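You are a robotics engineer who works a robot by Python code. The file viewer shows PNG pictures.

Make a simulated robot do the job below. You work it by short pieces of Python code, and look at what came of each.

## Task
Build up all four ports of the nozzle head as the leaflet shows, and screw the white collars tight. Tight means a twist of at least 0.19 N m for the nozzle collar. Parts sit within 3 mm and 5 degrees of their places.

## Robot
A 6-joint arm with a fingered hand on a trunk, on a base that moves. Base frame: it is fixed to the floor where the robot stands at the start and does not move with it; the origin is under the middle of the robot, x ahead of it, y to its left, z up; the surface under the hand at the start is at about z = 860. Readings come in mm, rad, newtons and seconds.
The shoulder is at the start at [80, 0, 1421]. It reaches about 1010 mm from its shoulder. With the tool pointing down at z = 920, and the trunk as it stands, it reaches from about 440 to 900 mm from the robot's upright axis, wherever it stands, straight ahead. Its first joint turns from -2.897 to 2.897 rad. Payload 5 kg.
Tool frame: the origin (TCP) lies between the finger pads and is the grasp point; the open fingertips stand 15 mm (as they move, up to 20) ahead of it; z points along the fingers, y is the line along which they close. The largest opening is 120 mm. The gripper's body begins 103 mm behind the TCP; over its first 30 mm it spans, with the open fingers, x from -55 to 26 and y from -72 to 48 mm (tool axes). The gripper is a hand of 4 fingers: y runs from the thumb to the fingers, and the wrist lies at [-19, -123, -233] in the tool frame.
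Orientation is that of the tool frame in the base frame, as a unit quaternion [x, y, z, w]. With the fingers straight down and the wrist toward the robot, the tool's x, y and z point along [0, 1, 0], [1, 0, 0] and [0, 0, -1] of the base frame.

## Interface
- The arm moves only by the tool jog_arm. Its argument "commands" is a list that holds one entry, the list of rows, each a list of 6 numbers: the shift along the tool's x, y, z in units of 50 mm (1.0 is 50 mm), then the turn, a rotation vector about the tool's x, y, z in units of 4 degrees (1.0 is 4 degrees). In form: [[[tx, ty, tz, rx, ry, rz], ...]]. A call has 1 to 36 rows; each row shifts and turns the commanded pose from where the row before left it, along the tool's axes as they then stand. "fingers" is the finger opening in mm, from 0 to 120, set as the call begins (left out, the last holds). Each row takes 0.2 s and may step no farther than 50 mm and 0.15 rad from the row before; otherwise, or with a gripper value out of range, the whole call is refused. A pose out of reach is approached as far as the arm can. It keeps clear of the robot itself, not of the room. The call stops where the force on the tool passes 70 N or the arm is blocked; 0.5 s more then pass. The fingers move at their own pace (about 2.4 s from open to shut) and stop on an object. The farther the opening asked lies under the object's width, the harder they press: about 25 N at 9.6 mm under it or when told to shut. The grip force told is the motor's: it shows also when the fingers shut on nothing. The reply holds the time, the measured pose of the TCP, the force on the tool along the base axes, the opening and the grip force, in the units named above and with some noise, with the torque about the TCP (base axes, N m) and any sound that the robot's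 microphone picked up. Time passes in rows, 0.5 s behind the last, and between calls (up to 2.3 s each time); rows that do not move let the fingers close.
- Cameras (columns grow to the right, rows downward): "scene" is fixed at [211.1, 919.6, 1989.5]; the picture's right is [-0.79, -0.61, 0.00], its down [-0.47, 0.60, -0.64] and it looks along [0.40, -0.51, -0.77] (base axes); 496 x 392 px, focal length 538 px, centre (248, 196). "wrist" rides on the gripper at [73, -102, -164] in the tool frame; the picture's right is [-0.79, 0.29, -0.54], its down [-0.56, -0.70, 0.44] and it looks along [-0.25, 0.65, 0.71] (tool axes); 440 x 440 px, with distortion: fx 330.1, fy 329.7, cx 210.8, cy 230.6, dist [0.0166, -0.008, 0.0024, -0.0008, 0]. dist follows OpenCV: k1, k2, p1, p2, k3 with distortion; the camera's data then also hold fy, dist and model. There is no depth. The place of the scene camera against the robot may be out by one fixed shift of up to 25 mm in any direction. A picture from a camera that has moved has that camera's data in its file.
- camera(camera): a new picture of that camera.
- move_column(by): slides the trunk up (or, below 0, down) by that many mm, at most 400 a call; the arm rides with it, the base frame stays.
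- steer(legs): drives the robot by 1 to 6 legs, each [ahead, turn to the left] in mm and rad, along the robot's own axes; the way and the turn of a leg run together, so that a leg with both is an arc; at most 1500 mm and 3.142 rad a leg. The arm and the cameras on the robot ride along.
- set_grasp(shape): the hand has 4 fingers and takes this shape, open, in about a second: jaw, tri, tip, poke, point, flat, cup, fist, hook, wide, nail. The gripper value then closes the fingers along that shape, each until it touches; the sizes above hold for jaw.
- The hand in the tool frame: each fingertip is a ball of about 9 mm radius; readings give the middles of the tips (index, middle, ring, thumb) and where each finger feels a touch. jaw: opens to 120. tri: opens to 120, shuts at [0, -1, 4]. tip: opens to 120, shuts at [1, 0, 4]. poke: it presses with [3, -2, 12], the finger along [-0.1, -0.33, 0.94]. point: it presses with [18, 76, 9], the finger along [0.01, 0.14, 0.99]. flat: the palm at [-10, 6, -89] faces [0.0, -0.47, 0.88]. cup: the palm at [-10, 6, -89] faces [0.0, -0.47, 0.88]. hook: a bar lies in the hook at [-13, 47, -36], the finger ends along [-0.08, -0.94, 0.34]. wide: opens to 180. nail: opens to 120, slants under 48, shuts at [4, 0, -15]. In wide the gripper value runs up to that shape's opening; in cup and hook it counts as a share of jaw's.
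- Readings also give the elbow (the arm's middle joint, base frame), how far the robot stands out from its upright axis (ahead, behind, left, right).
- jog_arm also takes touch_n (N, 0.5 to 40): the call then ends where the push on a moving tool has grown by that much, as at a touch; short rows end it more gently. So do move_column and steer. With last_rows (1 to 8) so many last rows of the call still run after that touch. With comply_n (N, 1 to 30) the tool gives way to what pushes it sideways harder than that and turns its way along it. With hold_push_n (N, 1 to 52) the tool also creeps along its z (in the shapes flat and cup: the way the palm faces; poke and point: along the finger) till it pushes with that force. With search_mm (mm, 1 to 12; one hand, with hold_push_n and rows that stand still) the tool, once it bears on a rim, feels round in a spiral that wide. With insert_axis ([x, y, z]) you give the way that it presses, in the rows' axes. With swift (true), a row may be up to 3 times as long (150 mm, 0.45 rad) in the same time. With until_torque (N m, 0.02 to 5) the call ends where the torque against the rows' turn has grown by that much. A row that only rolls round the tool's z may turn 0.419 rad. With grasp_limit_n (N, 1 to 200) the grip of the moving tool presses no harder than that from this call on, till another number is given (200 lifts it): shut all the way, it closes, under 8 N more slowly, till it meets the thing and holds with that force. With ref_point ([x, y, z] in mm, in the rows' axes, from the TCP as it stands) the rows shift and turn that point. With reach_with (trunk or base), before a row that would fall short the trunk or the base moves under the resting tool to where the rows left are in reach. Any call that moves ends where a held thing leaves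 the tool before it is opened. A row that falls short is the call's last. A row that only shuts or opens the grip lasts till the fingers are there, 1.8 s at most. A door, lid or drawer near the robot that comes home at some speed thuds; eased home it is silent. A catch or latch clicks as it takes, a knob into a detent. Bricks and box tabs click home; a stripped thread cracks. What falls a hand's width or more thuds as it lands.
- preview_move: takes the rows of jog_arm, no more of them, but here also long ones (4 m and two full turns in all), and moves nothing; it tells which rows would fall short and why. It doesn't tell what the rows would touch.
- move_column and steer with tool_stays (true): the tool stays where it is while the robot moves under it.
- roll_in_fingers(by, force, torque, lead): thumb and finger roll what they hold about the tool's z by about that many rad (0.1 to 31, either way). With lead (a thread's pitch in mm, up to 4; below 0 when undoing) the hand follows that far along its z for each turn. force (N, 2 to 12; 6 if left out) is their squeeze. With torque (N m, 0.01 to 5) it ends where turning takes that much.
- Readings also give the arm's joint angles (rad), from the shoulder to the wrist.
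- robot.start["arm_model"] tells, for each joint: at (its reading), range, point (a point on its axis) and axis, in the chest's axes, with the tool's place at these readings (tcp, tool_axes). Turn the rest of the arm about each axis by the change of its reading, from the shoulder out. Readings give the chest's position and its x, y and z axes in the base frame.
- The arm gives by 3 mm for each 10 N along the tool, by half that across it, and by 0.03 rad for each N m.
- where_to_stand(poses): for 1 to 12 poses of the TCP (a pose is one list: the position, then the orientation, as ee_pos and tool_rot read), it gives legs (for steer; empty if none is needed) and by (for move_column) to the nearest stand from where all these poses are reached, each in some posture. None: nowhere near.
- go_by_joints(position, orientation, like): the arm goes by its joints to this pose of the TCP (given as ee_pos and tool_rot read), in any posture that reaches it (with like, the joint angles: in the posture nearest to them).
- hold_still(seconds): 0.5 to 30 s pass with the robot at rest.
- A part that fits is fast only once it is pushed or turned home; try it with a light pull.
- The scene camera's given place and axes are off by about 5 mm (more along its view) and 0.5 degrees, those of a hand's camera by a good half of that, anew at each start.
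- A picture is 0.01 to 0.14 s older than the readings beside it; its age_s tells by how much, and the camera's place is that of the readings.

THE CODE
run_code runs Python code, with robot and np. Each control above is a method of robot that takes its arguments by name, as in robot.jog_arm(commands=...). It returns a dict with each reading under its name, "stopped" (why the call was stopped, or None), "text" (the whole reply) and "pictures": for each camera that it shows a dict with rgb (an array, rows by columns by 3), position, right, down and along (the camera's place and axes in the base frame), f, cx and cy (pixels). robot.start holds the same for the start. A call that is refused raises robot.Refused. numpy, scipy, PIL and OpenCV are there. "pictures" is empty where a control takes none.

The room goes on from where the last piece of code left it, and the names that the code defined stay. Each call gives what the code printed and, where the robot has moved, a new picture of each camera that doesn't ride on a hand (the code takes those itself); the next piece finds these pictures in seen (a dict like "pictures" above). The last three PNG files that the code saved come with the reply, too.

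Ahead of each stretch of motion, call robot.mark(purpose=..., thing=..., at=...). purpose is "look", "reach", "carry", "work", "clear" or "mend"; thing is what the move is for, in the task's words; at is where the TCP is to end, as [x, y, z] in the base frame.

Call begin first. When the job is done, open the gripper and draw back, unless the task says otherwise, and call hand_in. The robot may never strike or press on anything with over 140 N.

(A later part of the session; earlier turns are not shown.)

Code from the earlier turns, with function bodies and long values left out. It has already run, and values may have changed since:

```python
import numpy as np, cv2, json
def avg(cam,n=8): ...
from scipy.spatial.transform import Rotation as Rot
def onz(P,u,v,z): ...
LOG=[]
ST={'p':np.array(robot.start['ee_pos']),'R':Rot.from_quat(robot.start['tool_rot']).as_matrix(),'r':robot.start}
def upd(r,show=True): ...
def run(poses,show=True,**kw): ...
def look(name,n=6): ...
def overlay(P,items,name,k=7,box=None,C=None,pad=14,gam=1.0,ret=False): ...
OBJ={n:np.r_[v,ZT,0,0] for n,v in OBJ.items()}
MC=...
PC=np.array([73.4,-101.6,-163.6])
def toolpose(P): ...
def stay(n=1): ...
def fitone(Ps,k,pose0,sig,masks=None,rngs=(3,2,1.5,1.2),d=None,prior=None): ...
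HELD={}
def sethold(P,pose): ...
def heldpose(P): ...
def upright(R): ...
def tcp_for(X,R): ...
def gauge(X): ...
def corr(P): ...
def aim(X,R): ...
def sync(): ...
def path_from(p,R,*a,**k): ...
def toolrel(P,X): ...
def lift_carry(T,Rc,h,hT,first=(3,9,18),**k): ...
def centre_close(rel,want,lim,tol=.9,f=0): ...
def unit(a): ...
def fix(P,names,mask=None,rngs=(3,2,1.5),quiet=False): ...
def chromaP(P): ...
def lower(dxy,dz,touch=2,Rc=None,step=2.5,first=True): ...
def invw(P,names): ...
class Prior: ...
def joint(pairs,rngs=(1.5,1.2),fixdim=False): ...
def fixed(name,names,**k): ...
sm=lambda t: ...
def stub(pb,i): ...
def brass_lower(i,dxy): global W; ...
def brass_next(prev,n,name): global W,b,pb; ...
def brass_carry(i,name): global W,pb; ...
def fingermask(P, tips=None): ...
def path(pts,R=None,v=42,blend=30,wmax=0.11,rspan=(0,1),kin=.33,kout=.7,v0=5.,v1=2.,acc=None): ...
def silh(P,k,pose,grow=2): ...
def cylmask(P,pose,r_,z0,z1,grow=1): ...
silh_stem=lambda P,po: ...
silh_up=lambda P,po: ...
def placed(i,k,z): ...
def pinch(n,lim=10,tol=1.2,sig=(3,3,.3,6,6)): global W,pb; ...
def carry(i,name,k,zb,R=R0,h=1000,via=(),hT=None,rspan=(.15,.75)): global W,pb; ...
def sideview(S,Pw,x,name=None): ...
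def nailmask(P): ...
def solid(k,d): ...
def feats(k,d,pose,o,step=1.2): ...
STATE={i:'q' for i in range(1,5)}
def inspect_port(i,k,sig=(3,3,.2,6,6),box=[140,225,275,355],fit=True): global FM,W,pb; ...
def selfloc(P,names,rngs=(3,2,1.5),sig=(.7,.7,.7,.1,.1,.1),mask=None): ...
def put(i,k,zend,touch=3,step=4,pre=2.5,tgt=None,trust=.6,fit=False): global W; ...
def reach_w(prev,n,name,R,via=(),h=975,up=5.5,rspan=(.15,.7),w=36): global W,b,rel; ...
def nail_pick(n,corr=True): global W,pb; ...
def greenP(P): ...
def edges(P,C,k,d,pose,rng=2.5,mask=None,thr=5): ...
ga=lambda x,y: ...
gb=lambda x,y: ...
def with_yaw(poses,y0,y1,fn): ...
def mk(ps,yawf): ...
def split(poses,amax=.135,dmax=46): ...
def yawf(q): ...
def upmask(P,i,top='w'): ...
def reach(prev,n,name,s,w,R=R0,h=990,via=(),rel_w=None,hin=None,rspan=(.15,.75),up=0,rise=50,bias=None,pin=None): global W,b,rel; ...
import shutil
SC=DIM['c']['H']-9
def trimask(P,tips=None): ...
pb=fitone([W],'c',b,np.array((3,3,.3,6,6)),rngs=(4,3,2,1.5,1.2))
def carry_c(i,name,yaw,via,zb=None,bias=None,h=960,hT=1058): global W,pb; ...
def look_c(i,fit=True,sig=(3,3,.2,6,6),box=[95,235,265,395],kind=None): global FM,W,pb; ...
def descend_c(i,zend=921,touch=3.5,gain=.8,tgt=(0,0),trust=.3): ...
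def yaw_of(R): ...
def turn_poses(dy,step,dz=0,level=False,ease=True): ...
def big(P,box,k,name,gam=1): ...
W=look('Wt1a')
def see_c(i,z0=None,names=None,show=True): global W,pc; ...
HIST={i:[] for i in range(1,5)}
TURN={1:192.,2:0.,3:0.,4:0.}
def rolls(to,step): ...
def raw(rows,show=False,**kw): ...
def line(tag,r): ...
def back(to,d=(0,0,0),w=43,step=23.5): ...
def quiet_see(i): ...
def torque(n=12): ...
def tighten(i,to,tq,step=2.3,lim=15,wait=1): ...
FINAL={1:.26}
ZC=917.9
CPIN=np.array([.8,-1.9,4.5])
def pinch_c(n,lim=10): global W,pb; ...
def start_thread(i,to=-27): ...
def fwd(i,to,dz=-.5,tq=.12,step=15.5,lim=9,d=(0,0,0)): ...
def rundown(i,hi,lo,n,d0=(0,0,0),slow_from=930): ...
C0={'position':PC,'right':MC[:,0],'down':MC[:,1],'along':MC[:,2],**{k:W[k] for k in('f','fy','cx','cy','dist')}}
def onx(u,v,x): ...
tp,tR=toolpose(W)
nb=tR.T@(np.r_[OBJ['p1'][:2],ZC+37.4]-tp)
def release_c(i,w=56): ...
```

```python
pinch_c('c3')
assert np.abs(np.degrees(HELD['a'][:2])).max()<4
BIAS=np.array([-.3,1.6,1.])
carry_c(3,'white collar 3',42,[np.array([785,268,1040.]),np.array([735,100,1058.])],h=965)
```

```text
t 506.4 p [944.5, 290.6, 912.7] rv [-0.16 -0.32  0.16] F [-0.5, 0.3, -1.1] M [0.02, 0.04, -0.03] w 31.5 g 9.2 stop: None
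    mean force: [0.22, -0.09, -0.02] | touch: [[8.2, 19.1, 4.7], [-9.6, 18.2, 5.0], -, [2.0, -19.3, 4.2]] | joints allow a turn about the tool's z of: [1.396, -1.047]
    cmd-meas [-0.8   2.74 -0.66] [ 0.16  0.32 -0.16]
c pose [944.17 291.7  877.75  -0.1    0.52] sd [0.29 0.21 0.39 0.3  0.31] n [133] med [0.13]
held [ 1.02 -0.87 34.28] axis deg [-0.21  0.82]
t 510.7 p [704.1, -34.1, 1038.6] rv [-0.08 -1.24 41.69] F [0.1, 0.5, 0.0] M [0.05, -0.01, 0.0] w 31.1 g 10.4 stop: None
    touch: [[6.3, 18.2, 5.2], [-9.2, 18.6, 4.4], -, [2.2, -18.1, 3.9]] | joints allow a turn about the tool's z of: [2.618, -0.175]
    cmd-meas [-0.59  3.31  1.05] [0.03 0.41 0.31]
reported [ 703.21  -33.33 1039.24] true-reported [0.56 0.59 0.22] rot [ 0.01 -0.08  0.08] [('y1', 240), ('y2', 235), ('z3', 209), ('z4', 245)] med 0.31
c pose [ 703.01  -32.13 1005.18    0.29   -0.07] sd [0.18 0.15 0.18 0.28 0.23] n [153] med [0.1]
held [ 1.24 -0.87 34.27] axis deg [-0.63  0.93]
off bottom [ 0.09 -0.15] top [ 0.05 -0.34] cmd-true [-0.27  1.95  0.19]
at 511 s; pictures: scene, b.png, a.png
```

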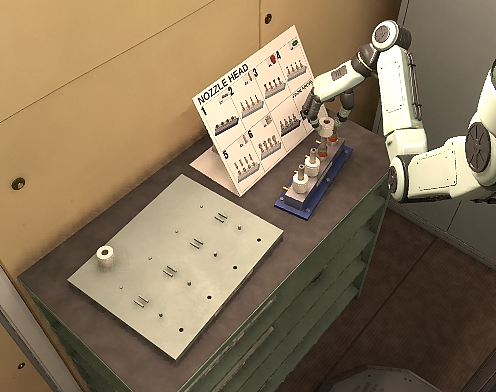

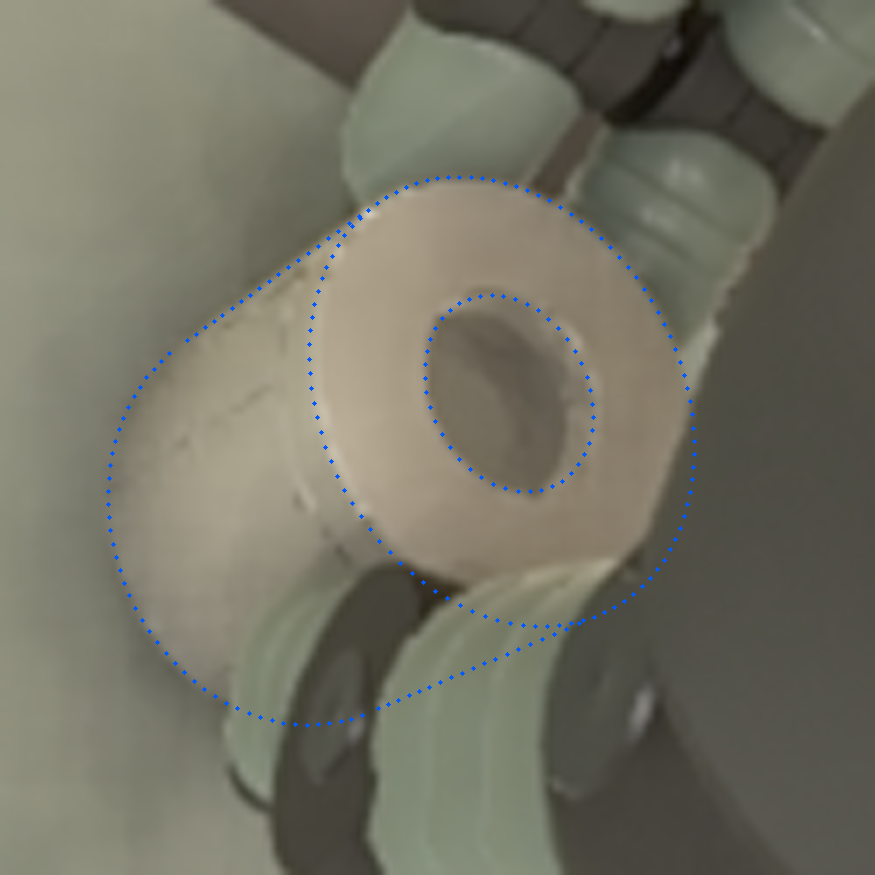

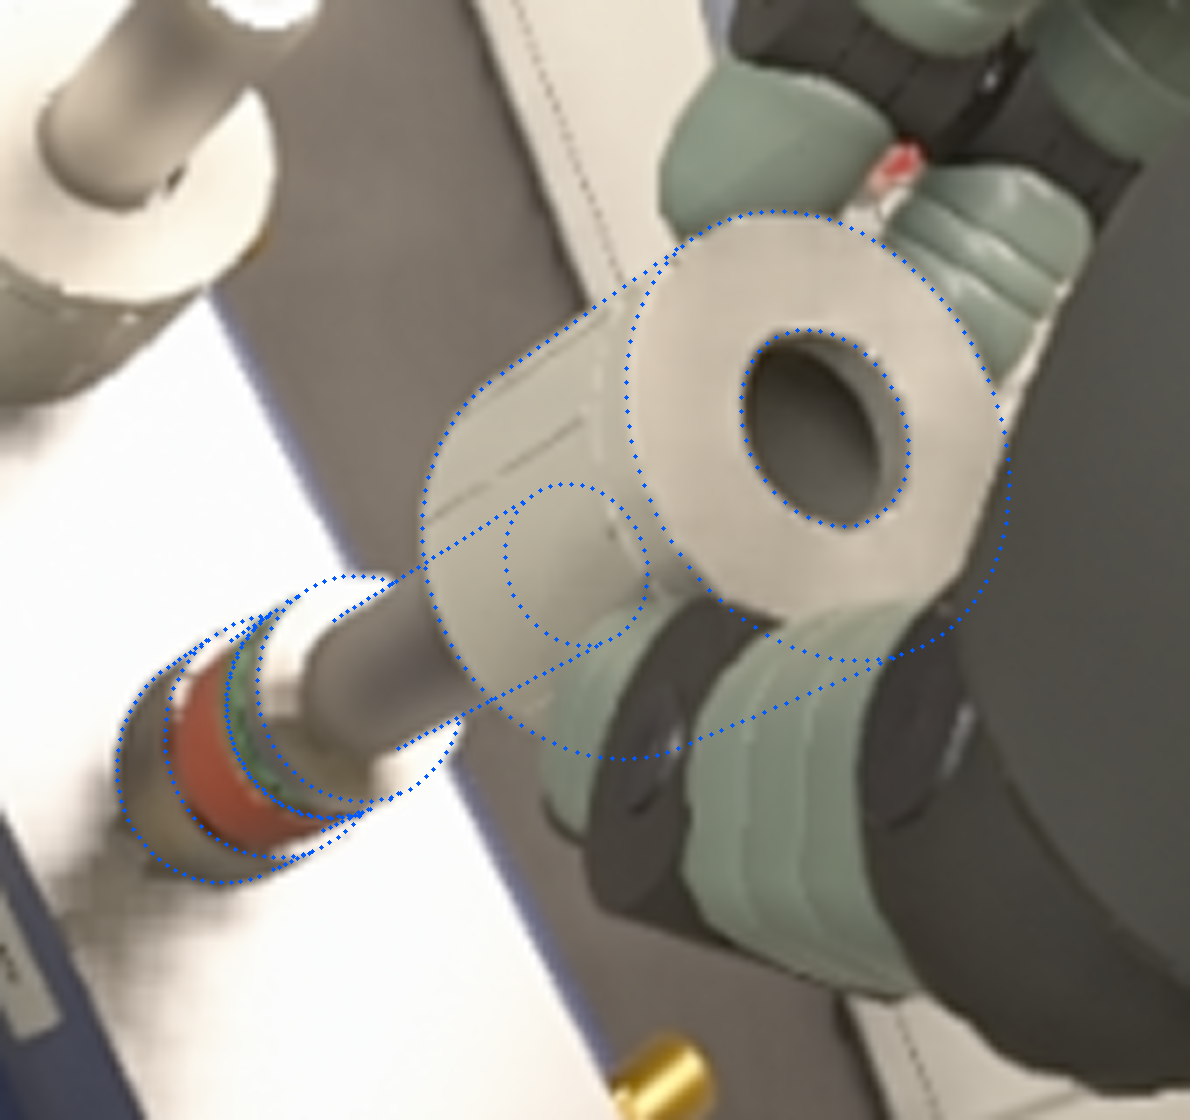

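```python
Wh=W
r=descend_c(3,zend=920,trust=.2)
STATE[3]='s'
look_c(3,fit=False,box=[110,215,280,385])
overlay(Wh,[('y',OBJ['y1']),('y',OBJ['y2']),('z',OBJ['z4'])],'b.png',3.3,[0,120,330,440],gam=.8)
assert r['stopped'] and 923<pb[2]<925.3 and np.linalg.norm(pb[:2]-OBJ['p3'][:2])<1.6
r=start_thread(3)
assert not r['stopped']
r=back(56,(0,0,.6)); g=quiet_see(3) if False else None
see_c(3,924); HIST[3].append((TURN[3],pc[2]))
```

```text
dxy [-0.06  0.23]
24
t 516.0 p [702.8, -33.2, 957.9] rv [-0.5  -0.83 41.84] F [0.4, 0.7, 1.1] M [0.0, -0.03, 0.0] w 31.0 g 10.1 stop: stopped in row 24: the force on the tool changed by as much as was asked; the commanded pose now lies on the row's line, as far along as the tool got
    touch: [[6.5, 19.3, 5.3], [-8.9, 16.7, 4.2], -, [1.4, -18.4, 3.1]] | joints allow a turn about the tool's z of: [2.967, -0.698] | stopped in row 24: the force on the tool changed by as much as was asked; the commanded pose now lies on the row's line, as far along as the tool got
    cmd-meas [ 0.65  2.64 -3.69] [0.32 0.24 0.16]
reported [702.96 -33.36 956.36] true-reported [0.83 0.66 1.58] rot [ 0.05 -0.11  0.06] [('y1', 243), ('y2', 231), ('z4', 200)] med 0.31
[703.05 -32.46 923.65  -0.34  -0.1 ]
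off bottom [ 0.13 -0.48] top [ 0.06 -0.26] cmd-true [-0.35  2.13  1.16]
start t 518.2 p [703.4, -33.8, 957.6] yaw -27.2 F [-2.3, 1.4, 2.9] Mz 0.0 w 31.3 g 9.9 touch: [[6.9, 17.7, 4.1], [-9.1, 16.7, 4.1], -, [2.4, -18.2, 3.7]]  []
back t 520.8 p [705.1, -35.1, 957.6] yaw 56.2 F [-0.4, 0.1, 0.2] Mz -0.01 w 43.3 g 0.0   []
reported [703.41 -34.01 958.43] true-reported [ 1.94  0.9  -1.43] rot [-0.09 -0.07  0.07] [('y1', 247), ('y2', 244), ('z4', 169)] med 0.38
c pose [702.97 -32.1  923.21   0.04  -0.13] sd [0.27 0.21 0.54 0.27 0.24] n [136] med [0.2]
collar off [ 0.05 -0.12] bottom 923.2148924045612 grip pt in tool [ 2.6 -0.5  5.4] cmd-true [-1.2   1.97  2.7 ]
at 521 s; pictures: scene, b.png, a.png
```

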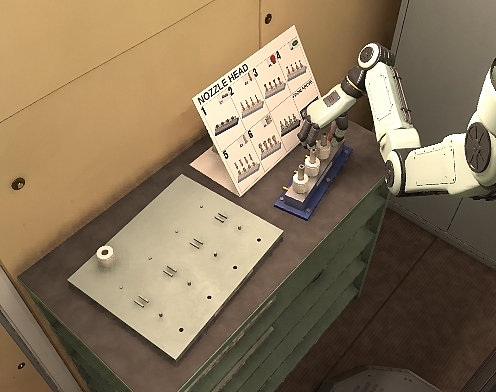

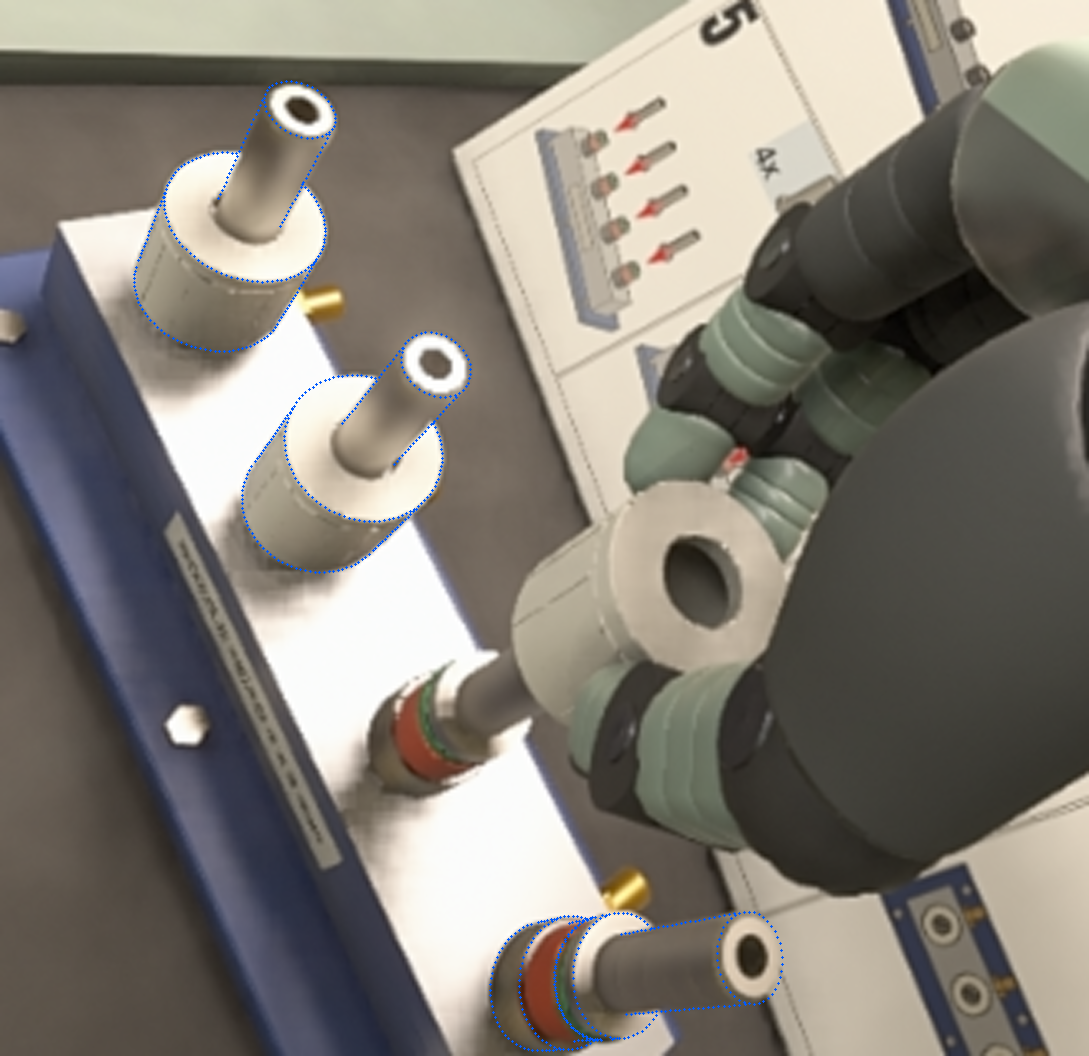

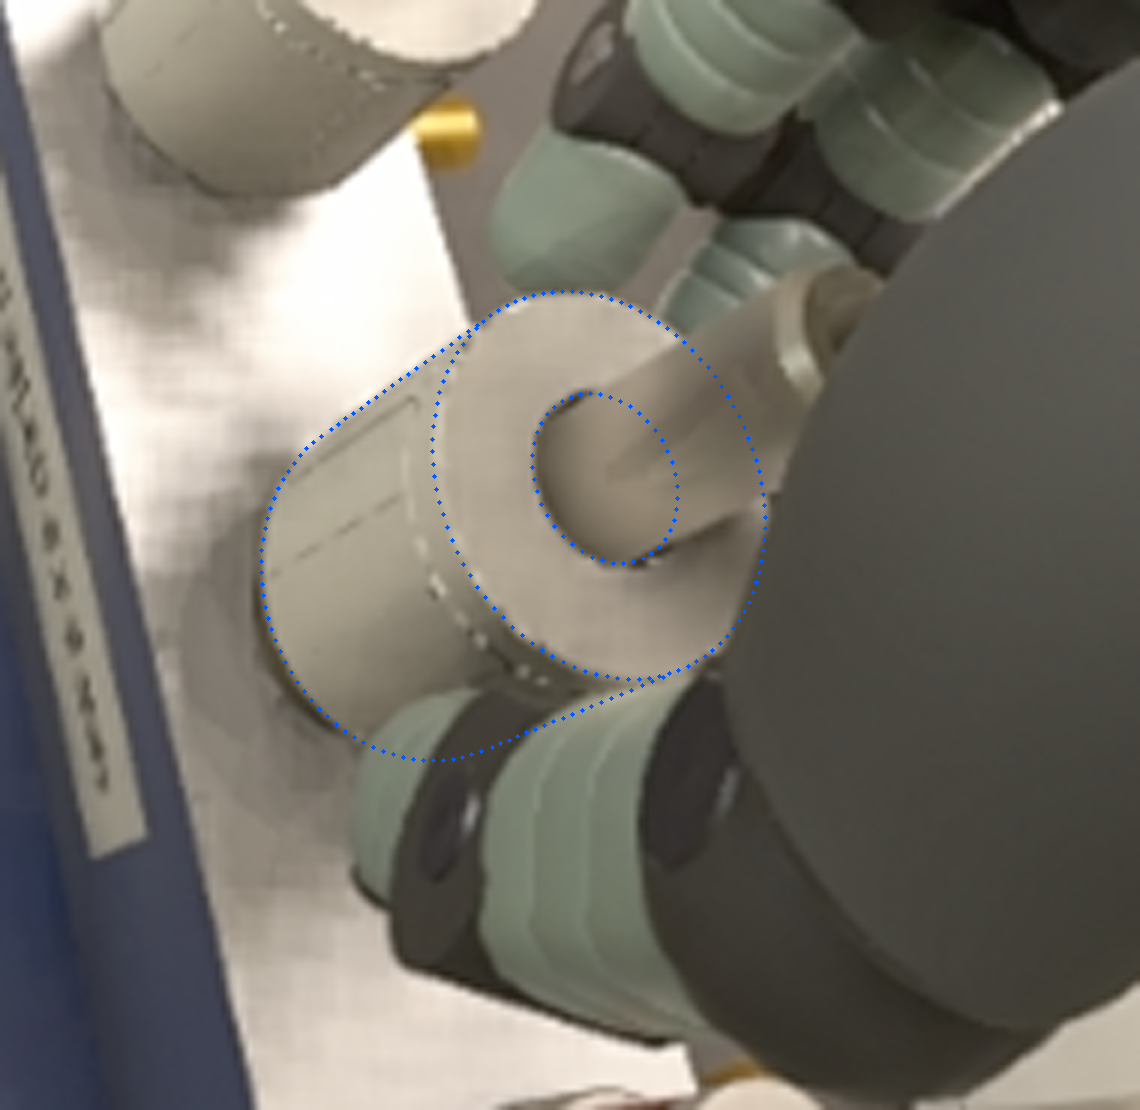

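```python
r=rundown(3,56,-27,15,d0=(-.7,1.,0))
```

```text
fwd t 523.1 p [704.2, -33.9, 954.7] yaw -27.3 F [0.4, 0.5, -0.4] Mz 0.05 w 31.8 g 8.5 touch: [[7.9, 18.3, 4.6], [-7.8, 17.8, 4.1], -, [-1.0, -19.3, 2.8]]  []
back t 525.9 p [703.3, -33.1, 957.0] yaw 55.9 F [1.0, 0.6, 0.5] Mz 0.02 w 42.3 g 0.1   []
   turned 153 bottom 922.59 off [ 0.3  -0.39] tilt [-0.36 -0.11] in tool [ 0.59 -1.09  5.71]
fwd t 529.0 p [703.7, -32.6, 955.6] yaw -27.2 F [-0.9, 0.8, 0.8] Mz 0.02 w 30.9 g 8.6 touch: [[7.8, 18.0, 5.8], [-8.5, 16.8, 4.0], -, [1.0, -19.0, 3.7]]  []
back t 531.6 p [704.7, -33.5, 954.6] yaw 55.9 F [-0.2, -0.4, 0.5] Mz -0.01 w 42.3 g 0.1   []
   turned 236 bottom 922.37 off [ 0.07 -0.07] tilt [ 0.19 -0.09] in tool [ 2.07 -1.32  3.56]
fwd t 534.2 p [703.2, -33.8, 953.7] yaw -27.3 F [0.2, 0.7, -0.8] Mz 0.04 w 30.8 g 9.0 touch: [[9.1, 17.0, 5.4], [-8.6, 17.6, 4.7], -, [0.1, -19.1, 3.3]]  []
back t 536.9 p [703.7, -34.6, 954.8] yaw 56.3 F [-0.6, 0.9, -0.3] Mz -0.03 w 43.6 g 0.1   []
   turned 319 bottom 921.95 off [-0.01  0.02] tilt [ 0.1  -0.03] in tool [ 2.02 -1.04  4.19]
fwd t 539.6 p [702.9, -34.2, 953.3] yaw -27.2 F [0.3, 0.7, 0.0] Mz 0.03 w 32.5 g 6.6 touch: [[8.1, 17.5, 3.9], [-6.9, 17.8, 4.9], -, [-1.0, -19.8, 3.1]]  []
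back t 542.2 p [702.2, -33.6, 954.5] yaw 55.9 F [-0.6, 0.6, 0.7] Mz -0.01 w 43.9 g 0.0   []
   turned 402 bottom 921.34 off [ 0.17 -0.25] tilt [-0.11 -0.06] in tool [ 0.94 -1.3   4.19]
fwd t 544.9 p [703.2, -33.1, 953.0] yaw -27.2 F [-1.1, 1.2, 0.0] Mz 0.05 w 31.8 g 6.7 touch: [[7.8, 18.4, 3.6], [-8.0, 16.7, 3.9], -, [0.1, -19.1, 3.6]]  []
back t 547.4 p [704.5, -33.5, 954.0] yaw 55.9 F [-0.3, 0.3, -0.5] Mz -0.01 w 43.9 g 0.0   []
   turned 486 bottom 920.95 off [ 0.19 -0.07] tilt [-0.12  0.05] in tool [ 1.35 -1.03  4.55]
fwd t 550.4 p [704.5, -34.5, 953.2] yaw -26.8 F [1.3, -2.2, 0.4] Mz 0.0 w 32.4 g 9.1 touch: [[7.5, 17.8, 4.8], [-9.1, 17.2, 4.1], -, [1.5, -20.1, 2.9]]  []
back t 552.8 p [704.3, -34.7, 952.7] yaw 55.9 F [0.6, 0.2, 1.0] Mz 0.01 w 43.8 g 0.1   []
   turned 568 bottom 920.62 off [ 0.07 -0.01] tilt [ 0.17 -0.1 ] in tool [ 1.52 -0.76  3.7 ]
fwd t 555.7 p [703.7, -33.9, 952.6] yaw -27.2 F [0.7, 1.4, 0.4] Mz 0.01 w 31.4 g 8.8 touch: [[9.5, 16.5, 4.5], [-8.1, 17.6, 4.0], -, [-1.8, -19.4, 3.2]]  []
back t 558.4 p [703.4, -33.7, 953.1] yaw 56.3 F [0.2, -0.5, -0.7] Mz 0.0 w 42.1 g 0.0   []
   turned 651 bottom 920.05 off [ 0.2  -0.18] tilt [-0.04 -0.27] in tool [ 0.29 -0.86  4.48]
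fwd t 561.2 p [704.4, -33.1, 952.1] yaw -27.2 F [0.0, 1.7, -0.9] Mz 0.06 w 30.1 g 8.9 touch: [[7.6, 16.7, 5.0], [-7.0, 17.8, 4.7], -, [-0.4, -19.2, 3.2]]  []
back t 564.0 p [704.5, -33.4, 952.2] yaw 56.0 F [0.0, 0.0, 0.2] Mz 0.01 w 43.8 g 0.0   []
   turned 735 bottom 919.72 off [ 0.12 -0.29] tilt [-0.07 -0.18] in tool [ 0.9  -1.12  4.27]
fwd t 566.7 p [704.3, -33.4, 951.7] yaw -27.1 F [-0.2, 0.9, 0.8] Mz 0.04 w 30.6 g 9.5 touch: [[8.0, 17.9, 5.2], [-8.6, 16.8, 4.8], -, [0.9, -18.4, 2.6]]  []
back t 569.3 p [704.3, -33.0, 952.2] yaw 56.2 F [0.2, -0.4, 0.6] Mz 0.0 w 41.9 g 0.1   []
   turned 818 bottom 919.02 off [ 0.19 -0.08] tilt [-0.   -0.04] in tool [ 1.02 -1.25  4.59]
fwd t 572.1 p [703.0, -34.2, 952.4] yaw -26.8 F [0.1, 1.7, 0.4] Mz 0.05 w 30.0 g 9.2 touch: [[9.1, 16.9, 5.6], [-7.2, 18.4, 4.5], -, [-1.0, -19.0, 4.3]]  []
back t 574.6 p [702.6, -34.2, 952.3] yaw 55.9 F [1.0, -0.5, -0.2] Mz -0.02 w 41.7 g 0.1   []
   turned 901 bottom 918.57 off [ 0.12 -0.08] tilt [-0.   -0.13] in tool [ 0.88 -0.32  4.11]
fwd t 577.5 p [704.1, -33.3, 950.7] yaw -27.2 F [-0.2, 1.6, -0.7] Mz 0.06 w 28.8 g 8.6 touch: [[8.0, 17.0, 5.1], [-7.9, 18.1, 3.8], -, [-1.3, -17.5, 3.9]]  []
back t 580.5 p [703.6, -33.6, 951.0] yaw 56.1 F [-0.8, -0.1, -0.2] Mz 0.03 w 41.5 g 0.1   []
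   turned 984 bottom 918.33 off [ 0.18 -0.33] tilt [-0.23 -0.14] in tool [ 1.1  -1.27  4.45]
fwd t 583.9 p [703.3, -33.6, 950.5] yaw -27.1 F [-1.0, 1.6, 0.6] Mz 0.04 w 27.8 g 9.2 touch: [[8.0, 17.6, 4.7], [-9.1, 18.0, 4.9], -, [1.7, -19.0, 4.3]]  []
back t 586.4 p [703.6, -34.3, 950.2] yaw 56.2 F [0.7, 0.5, -0.3] Mz 0.0 w 43.5 g 0.1   []
   turned 1067 bottom 917.70 off [0.04 0.03] tilt [ 0.2  -0.14] in tool [ 1.35 -0.32  3.37]
fwd t 589.5 p [703.4, -34.7, 950.7] yaw -6.6 F [0.0, -1.7, 1.1] Mz 0.1 w 32.7 g 8.5 touch: [[8.8, 18.4, 4.7], [-9.1, 17.2, 3.8], -, [0.7, -18.6, 3.1]] stopped in row 11: the torque grew by the amount asked; the commanded pose is now the measured one []
at 590 s; pictures: scene, a.png
```

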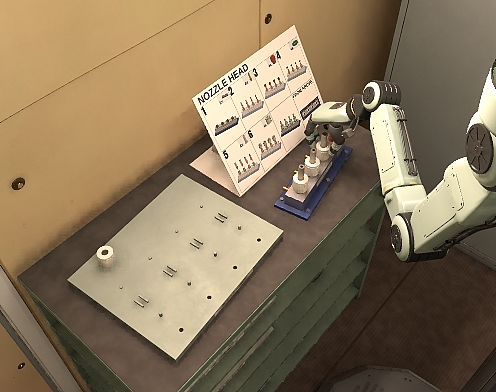

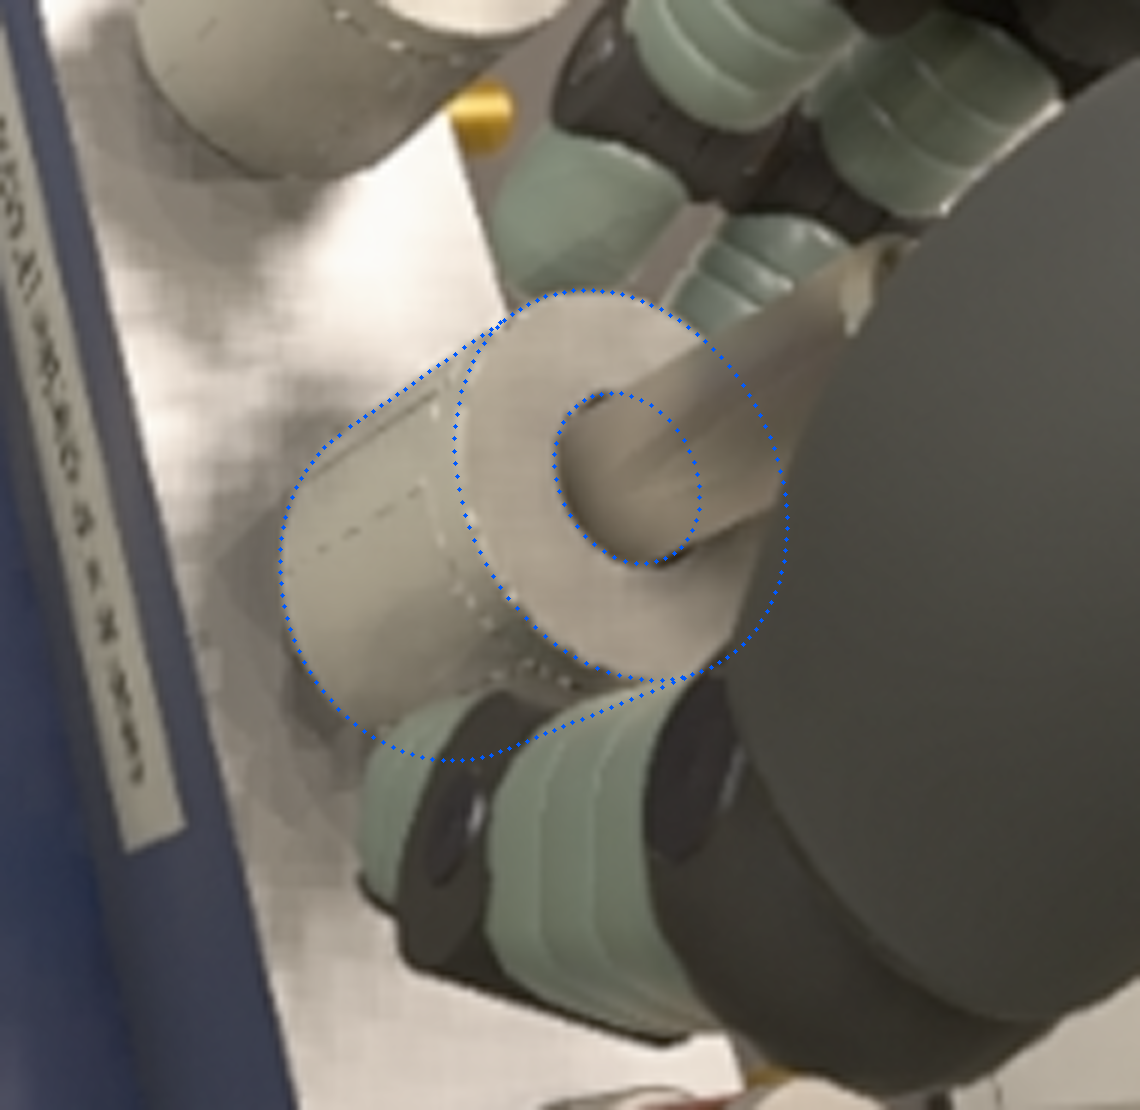

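```python
r=tighten(3,-27,.19)
```

```text
tight t 592.9 p [702.3, -35.6, 951.5] yaw -19.8 F [-1.2, -3.9, 0.5] Mz 0.25 w 29.3 g 15.3 touch: [[9.8, 18.1, 4.7], [-6.9, 16.6, 3.6], -, [0.3, -19.5, 3.1]] stopped in row 8: the torque grew by the amount asked; the commanded pose is now the measured one []
[0.01, -0.01, 0.25] [[12.2, 23.8, 5.1], [-11.9, 21.6, 4.0], [-33.4, -5.1, -78.1], [-1.4, -24.8, 3.2]]
at 593 s; pictures: scene
```

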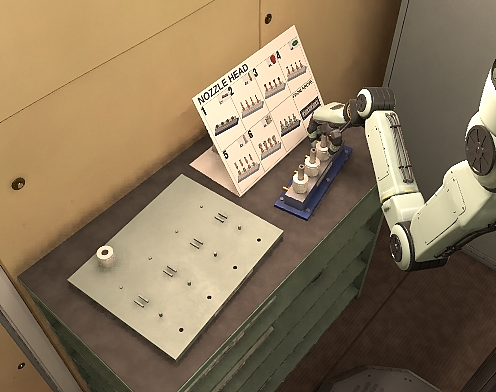

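```python
ms=[ST['r']['moment'][2]]
for k in range(3):
    r=upd(robot.hold_still(seconds=.5),False); ms.append(r['moment'][2])
print(ms,np.mean(ms)); print(r['text'])
fr=[L['moment'][2] for L in LOG if L.get('shape')=='tri' and L['gripper_force']<1]; print('free',np.mean(fr),np.std(fr),len(fr))
```

```text
[0.25, 0.23, 0.3, 0.27] 0.2625
clock: 594.5
ee_pos: [702.2, -35.7, 951.7]
tool_rot: [0.818, 0.575, 0.005, 0.001]
contact_force: [-1.3, -4.1, 0.3]
mean force: [-0.73, -4.27, 0.18]
moment: [-0.03, -0.03, 0.27]
width: 28.8
gripper_force: 15.1
shape: tri
fingertips: [[12.2, 23.8, 5.1], [-11.9, 21.6, 4.0], [-33.4, -5.1, -78.1], [-1.4, -24.8, 3.2]]
touch: [[10.4, 18.2, 4.7], [-6.8, 16.9, 4.0], -, [1.0, -19.2, 3.6]]
joint angles: [0.756, 0.194, 0.0, 1.773, 0.246, -1.36, -0.368]
elbow: [334.0, 210.0, 1087.9]
trunk travel left (down, up): [-759.0, 81.0]
robot x, y, heading: [170.0, 286.3, 0.017]
stands out: [592.0, 296.0, 338.0, 397.0]
chest position: [169.8, 285.0, 1479.1]
chest axes: [[0.9999, 0.0146, 0.0001], [-0.0146, 0.9999, 0.0006], [-0.0001, -0.0006, 1.0]]
free 0.003191489361702128 0.02001131413791914 47
at 594 s; pictures: scene
```

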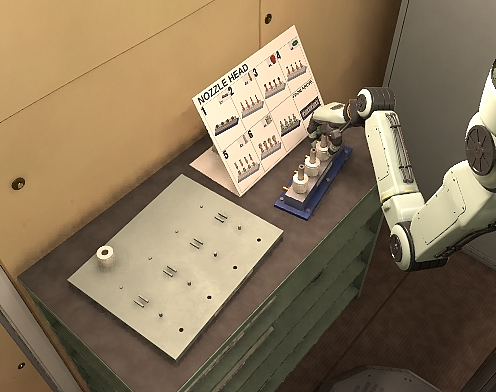

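```python
FINAL[3]=.26
release_c(3); shutil.copy('a.png','b.png')
reach(None,'c4','white collar 4',SC,56,h=990,via=[np.array([775,270,1035.])],hin=975,rise=101,bias=[-1.8,2.3,0.],pin=CPIN,rspan=(.25,.75))
```

```text
t 596.6 p [702.2, -35.4, 951.4] rv [  0.33  -0.49 -19.79] F [0.1, 0.4, -0.1] M [-0.02, 0.0, -0.01] w 56.2 g 0.1 stop: None
    mean force: [0.01, -1.2, 0.29] | joints allow a turn about the tool's z of: [1.92, -1.745]
    cmd-meas [ 0.1 -0.2  0.1] [0.03 0.16 0.  ]
reported [702.65 -35.78 950.93] true-reported [-0.92  0.56 -0.48] rot [ 0.06  0.03 -0.  ] [('y2', 215)] med 0.39
c pose [703.01 -32.43 916.85   0.25   0.37] sd [0.22 0.21 0.47 0.26 0.26] n [169] med [0.21]
collar off [ 0.09 -0.45] bottom 916.8530414388317 grip pt in tool [3.03 0.23 5.27] cmd-true [ 0.57 -0.38  1.05]
t 602.2 p [944.7, 551.3, 911.0] rv [ 0.   -0.32 -0.65] F [0.1, 0.4, 0.3] M [-0.01, -0.02, 0.0] w 55.9 g 0.0 stop: None
    joints allow a turn about the tool's z of: [0.524, -1.047]
    cmd-meas [-5.67  2.42  0.04] [-0.    0.32  0.65]
reported [945.27 551.09 910.14] true-reported [-0.03  0.33  0.23] rot [ 0.02 -0.    0.01] [('c4', 158)] med 0.23
c pose [938.92 552.21 878.18  -0.    -0.  ] sd [0.08 0.07 0.05 0.01 0.01] n [151] med [0.23]
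cmd-true [-6.21  2.31  0.67] in tool [ 0.74 -6.34  3.8 ]
at 602 s; pictures: scene, b.png, a.png
```

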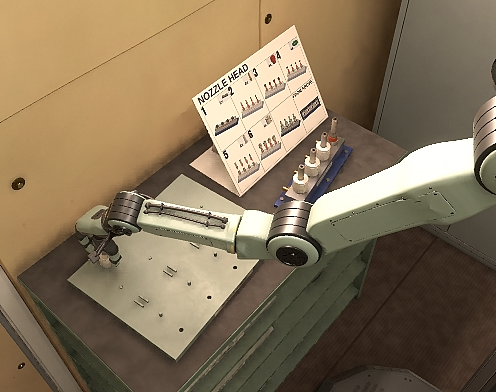

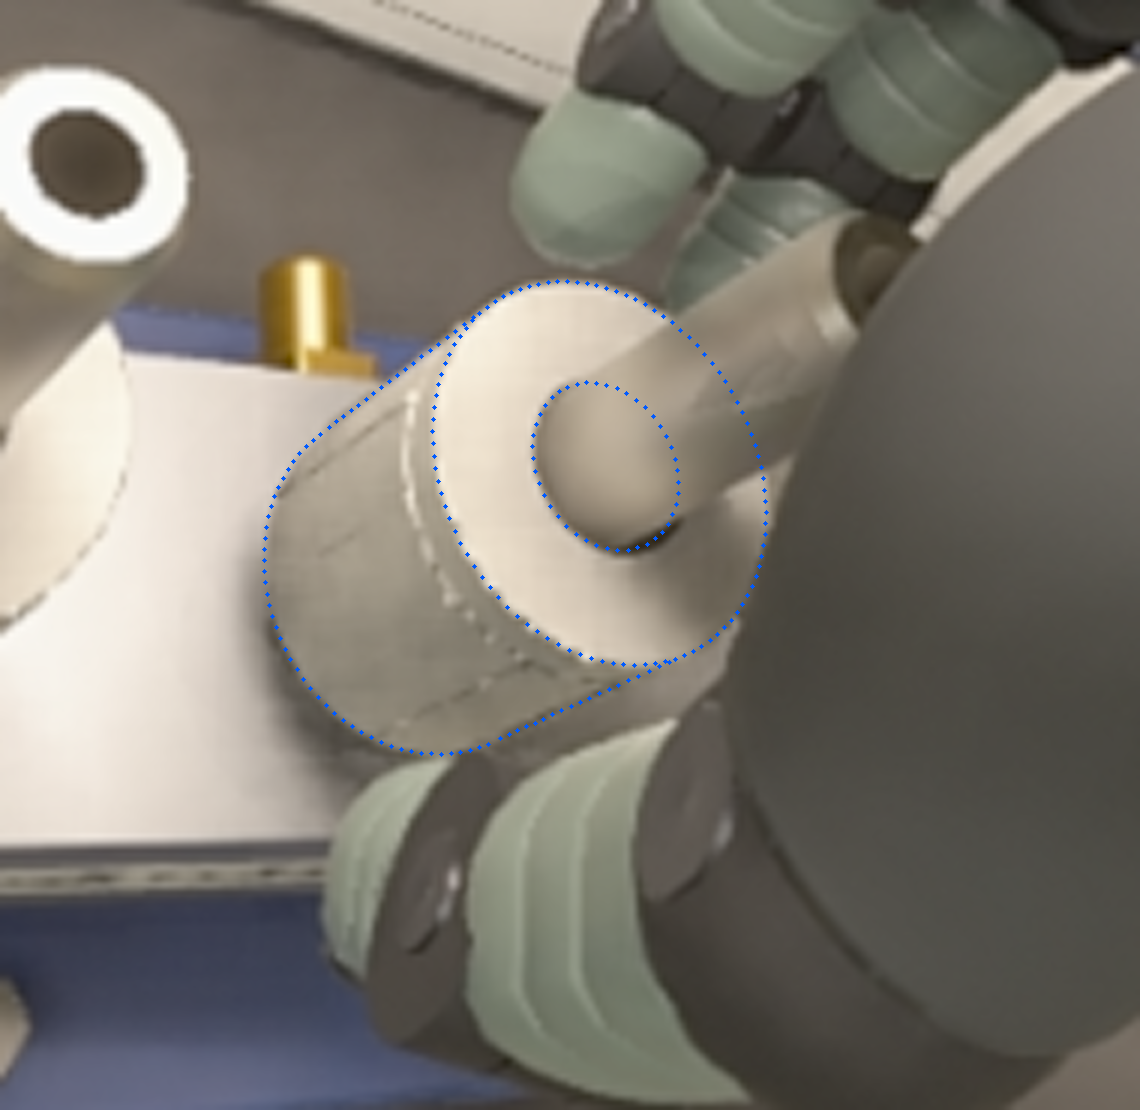

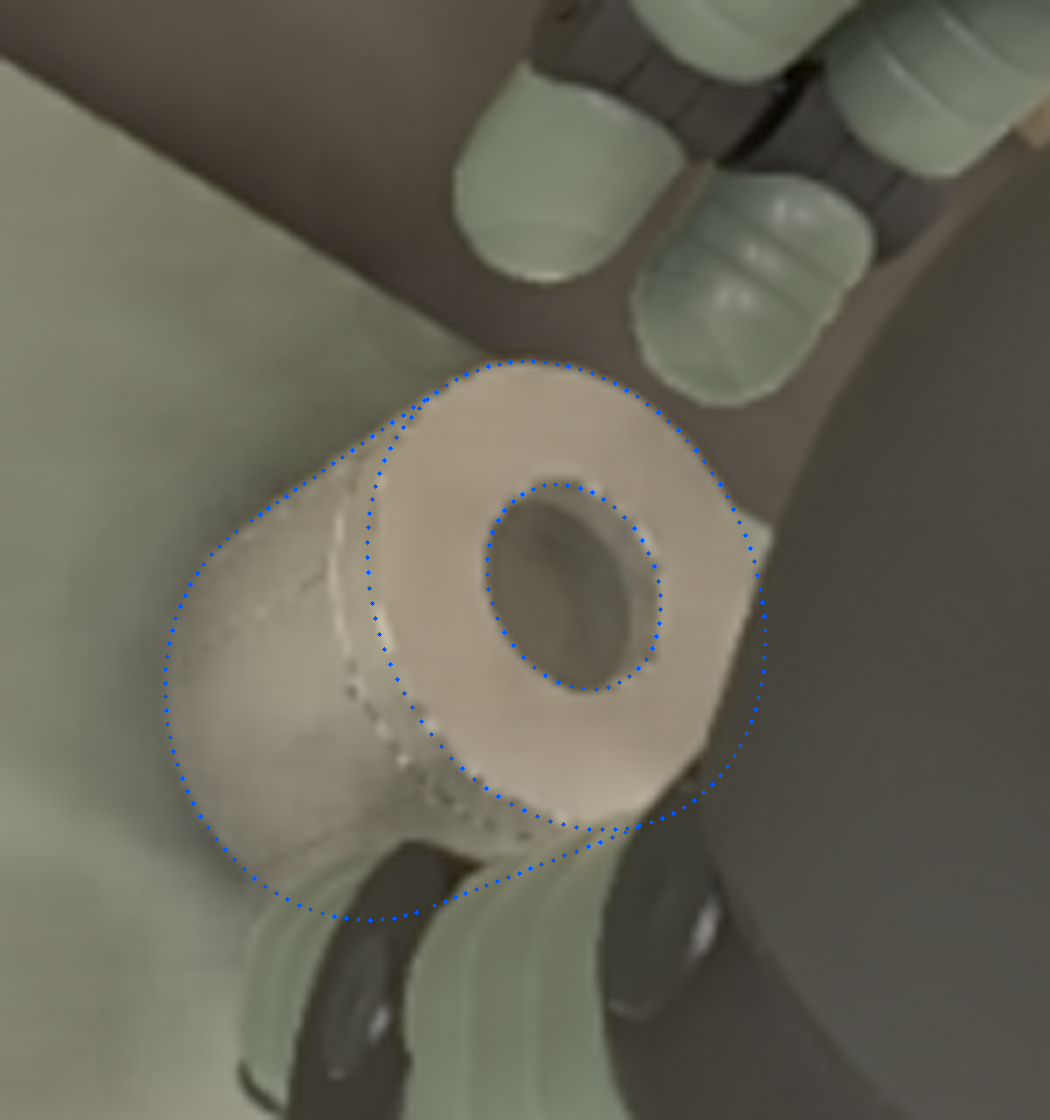

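```python
pinch_c('c4')
assert np.abs(np.degrees(HELD['a'][:2])).max()<4
BIAS=np.array([.2,1.8,.6])
carry_c(4,'white collar 4',50,[np.array([780,260,1040.]),np.array([738,50,1058.])],h=965)
```

```text
t 602.8 p [941.8, 550.2, 911.2] rv [ 0.08 -0.41 -0.65] F [0.6, -0.5, 1.1] M [0.0, 0.0, 0.0] w 55.9 g 0.0 stop: None
    joints allow a turn about the tool's z of: [0.698, -1.047]
    cmd-meas [-7.21  3.46 -0.16] [-0.08  0.41  0.65]
t 604.3 p [941.9, 550.1, 911.2] rv [ 0.   -0.32 -0.57] F [-0.4, 0.0, 1.1] M [-0.03, -0.02, 0.01] w 32.3 g 6.9 stop: None
    mean force: [-0.05, -0.1, 0.07] | touch: [[8.7, 19.4, 5.9], [-8.4, 17.4, 3.8], -, [1.2, -19.0, 4.2]] | joints allow a turn about the tool's z of: [0.698, -1.047]
    cmd-meas [-7.31  3.56 -0.16] [-0.    0.32  0.57]
c pose [940.35 552.63 876.84  -0.33   0.75] sd [0.33 0.17 0.42 0.24 0.32] n [146] med [0.2]
held [ 1.96 -2.19 32.36] axis deg [0.27 1.09]
t 609.8 p [714.3, -99.0, 1038.1] rv [ 0.59 -1.09 49.4 ] F [-1.1, 0.3, -1.5] M [-0.02, 0.01, 0.02] w 31.3 g 10.2 stop: None
    touch: [[7.1, 18.4, 4.0], [-8.7, 16.9, 4.2], -, [0.8, -19.8, 2.8]] | joints allow a turn about the tool's z of: [2.967, -0.175]
    cmd-meas [ 0.61  1.35 -0.76] [0.05 0.21 0.6 ]
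reported [ 714.49  -99.35 1035.47] true-reported [1.22 2.05 0.92] rot [ 0.13 -0.12  0.1 ] [('y2', 246), ('y3', 219), ('z4', 208)] med 0.29
c pose [ 713.37  -97.02 1003.9     0.51    0.79] sd [0.17 0.17 0.18 0.3  0.23] n [149] med [0.12]
held [ 1.92 -2.1  32.44] axis deg [-0.88  1.5 ]
off bottom [1.3  2.28] top [1.82 1.94] cmd-true [-0.81 -0.36  0.96]
at 610 s; pictures: scene, b.png, a.png
```

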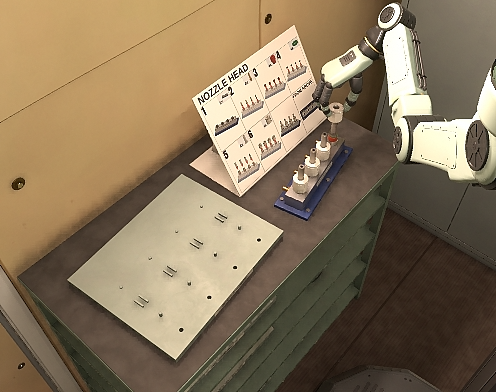

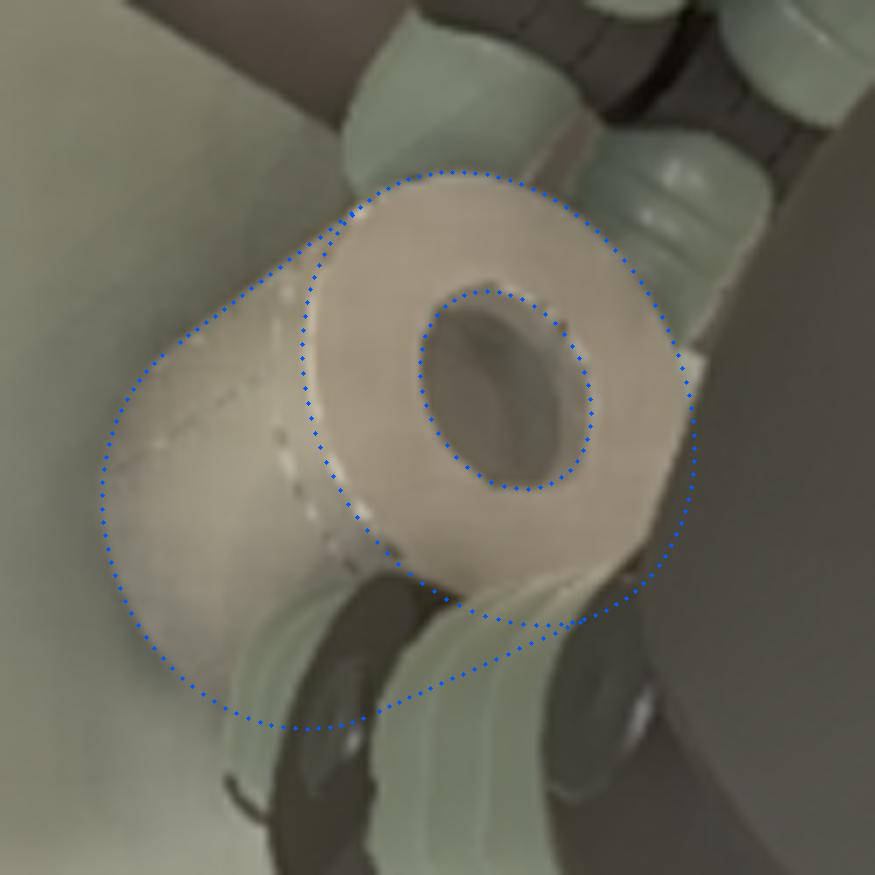

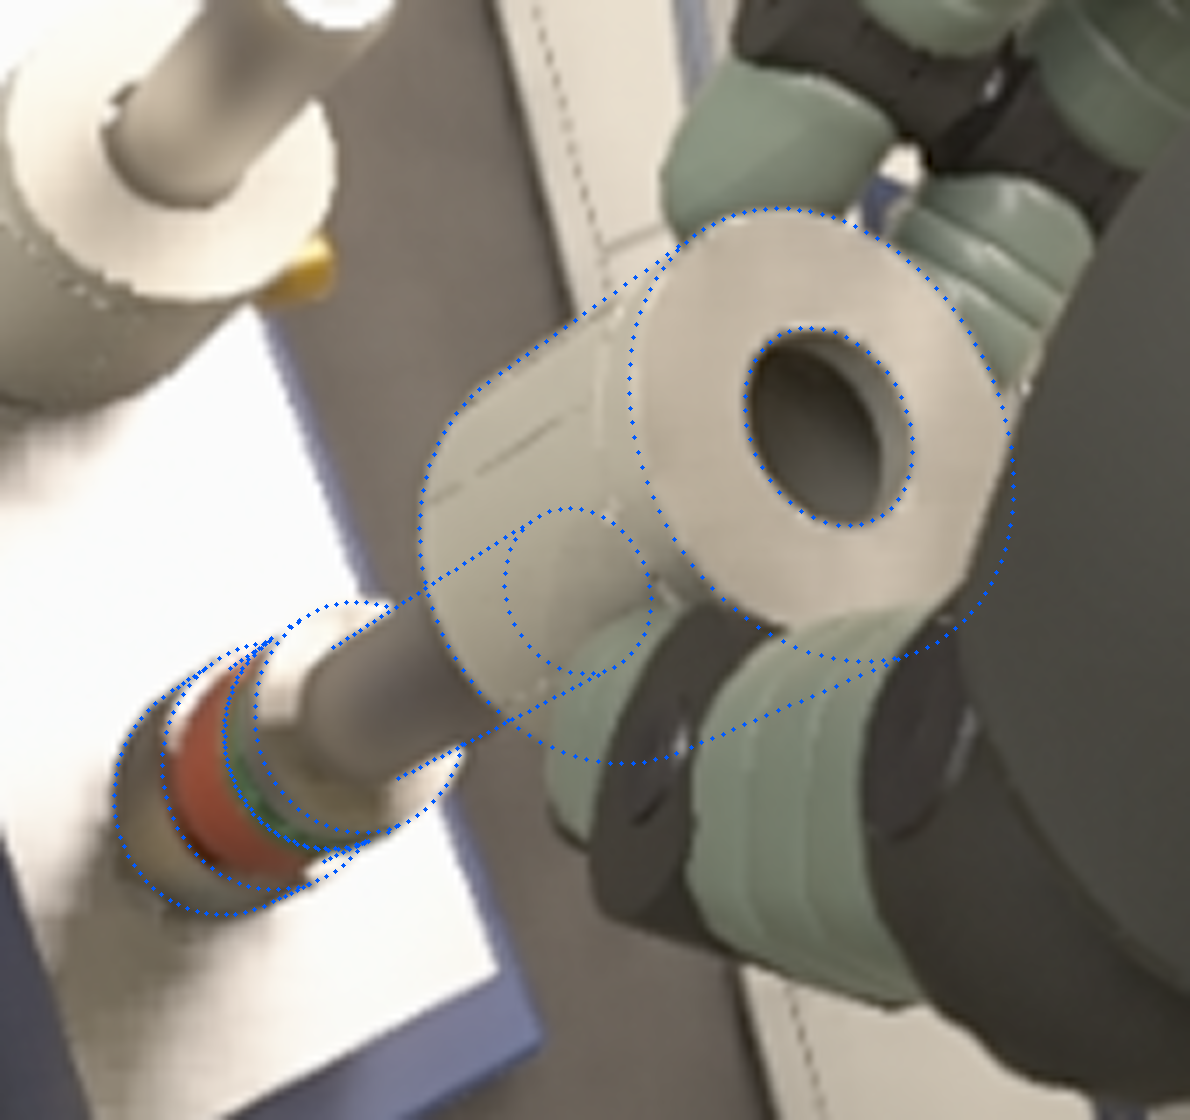

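```python
Wh=W
r=descend_c(4,zend=919.5,trust=.15,tgt=(.2,0))
STATE[4]='s'
look_c(4,fit=False,box=[110,215,280,385])
assert r['stopped'] and 923<pb[2]<925.3 and np.linalg.norm(pb[:2]-OBJ['p4'][:2])<1.6
r=start_thread(4,-42)
Wx=look('Wt4'); big(Wx,[0,0,440,440],2.5,'w.png',.75)
S=avg('scene',10); big(S,[275,85,385,205],9,'s.png',.8)
```

```text
dxy [-1.35 -1.69]
25
t 614.9 p [713.6, -100.1, 958.4] rv [-0.17 -2.01 49.14] F [-2.9, -1.3, 0.9] M [0.07, -0.02, -0.02] w 31.1 g 9.9 stop: stopped in row 23: the force on the tool changed by as much as was asked; the commanded pose now lies on the row's line, as far along as the tool got
    touch: [[6.7, 18.3, 4.6], [-8.2, 15.8, 3.5], -, [0.5, -20.1, 3.5]] | joints allow a turn about the tool's z of: [4.014, -0.524] | stopped in row 23: the force on the tool changed by as much as was asked; the commanded pose now lies on the row's line, as far along as the tool got
    cmd-meas [-0.04  0.75 -5.7 ] [-0.09  0.69  0.87]
reported [714.03 -99.97 957.91] true-reported [ 0.04  0.83 -0.43] rot [ 0.   -0.    0.02] [('y2', 250), ('y3', 237)] med 0.28
[712.28 -99.12 924.96   0.05  -0.19]
off bottom [0.21 0.18] top [0.08 0.14] cmd-true [-0.51 -0.21  2.12]
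start t 617.7 p [714.2, -101.5, 955.4] yaw -42.4 F [-3.4, -1.3, 3.2] Mz 0.07 w 30.3 g 10.0 touch: [[6.9, 16.9, 3.9], [-7.8, 15.8, 4.4], -, [0.0, -19.5, 3.0]]  []
at 618 s; pictures: scene, a.png, w.png, s.png
```

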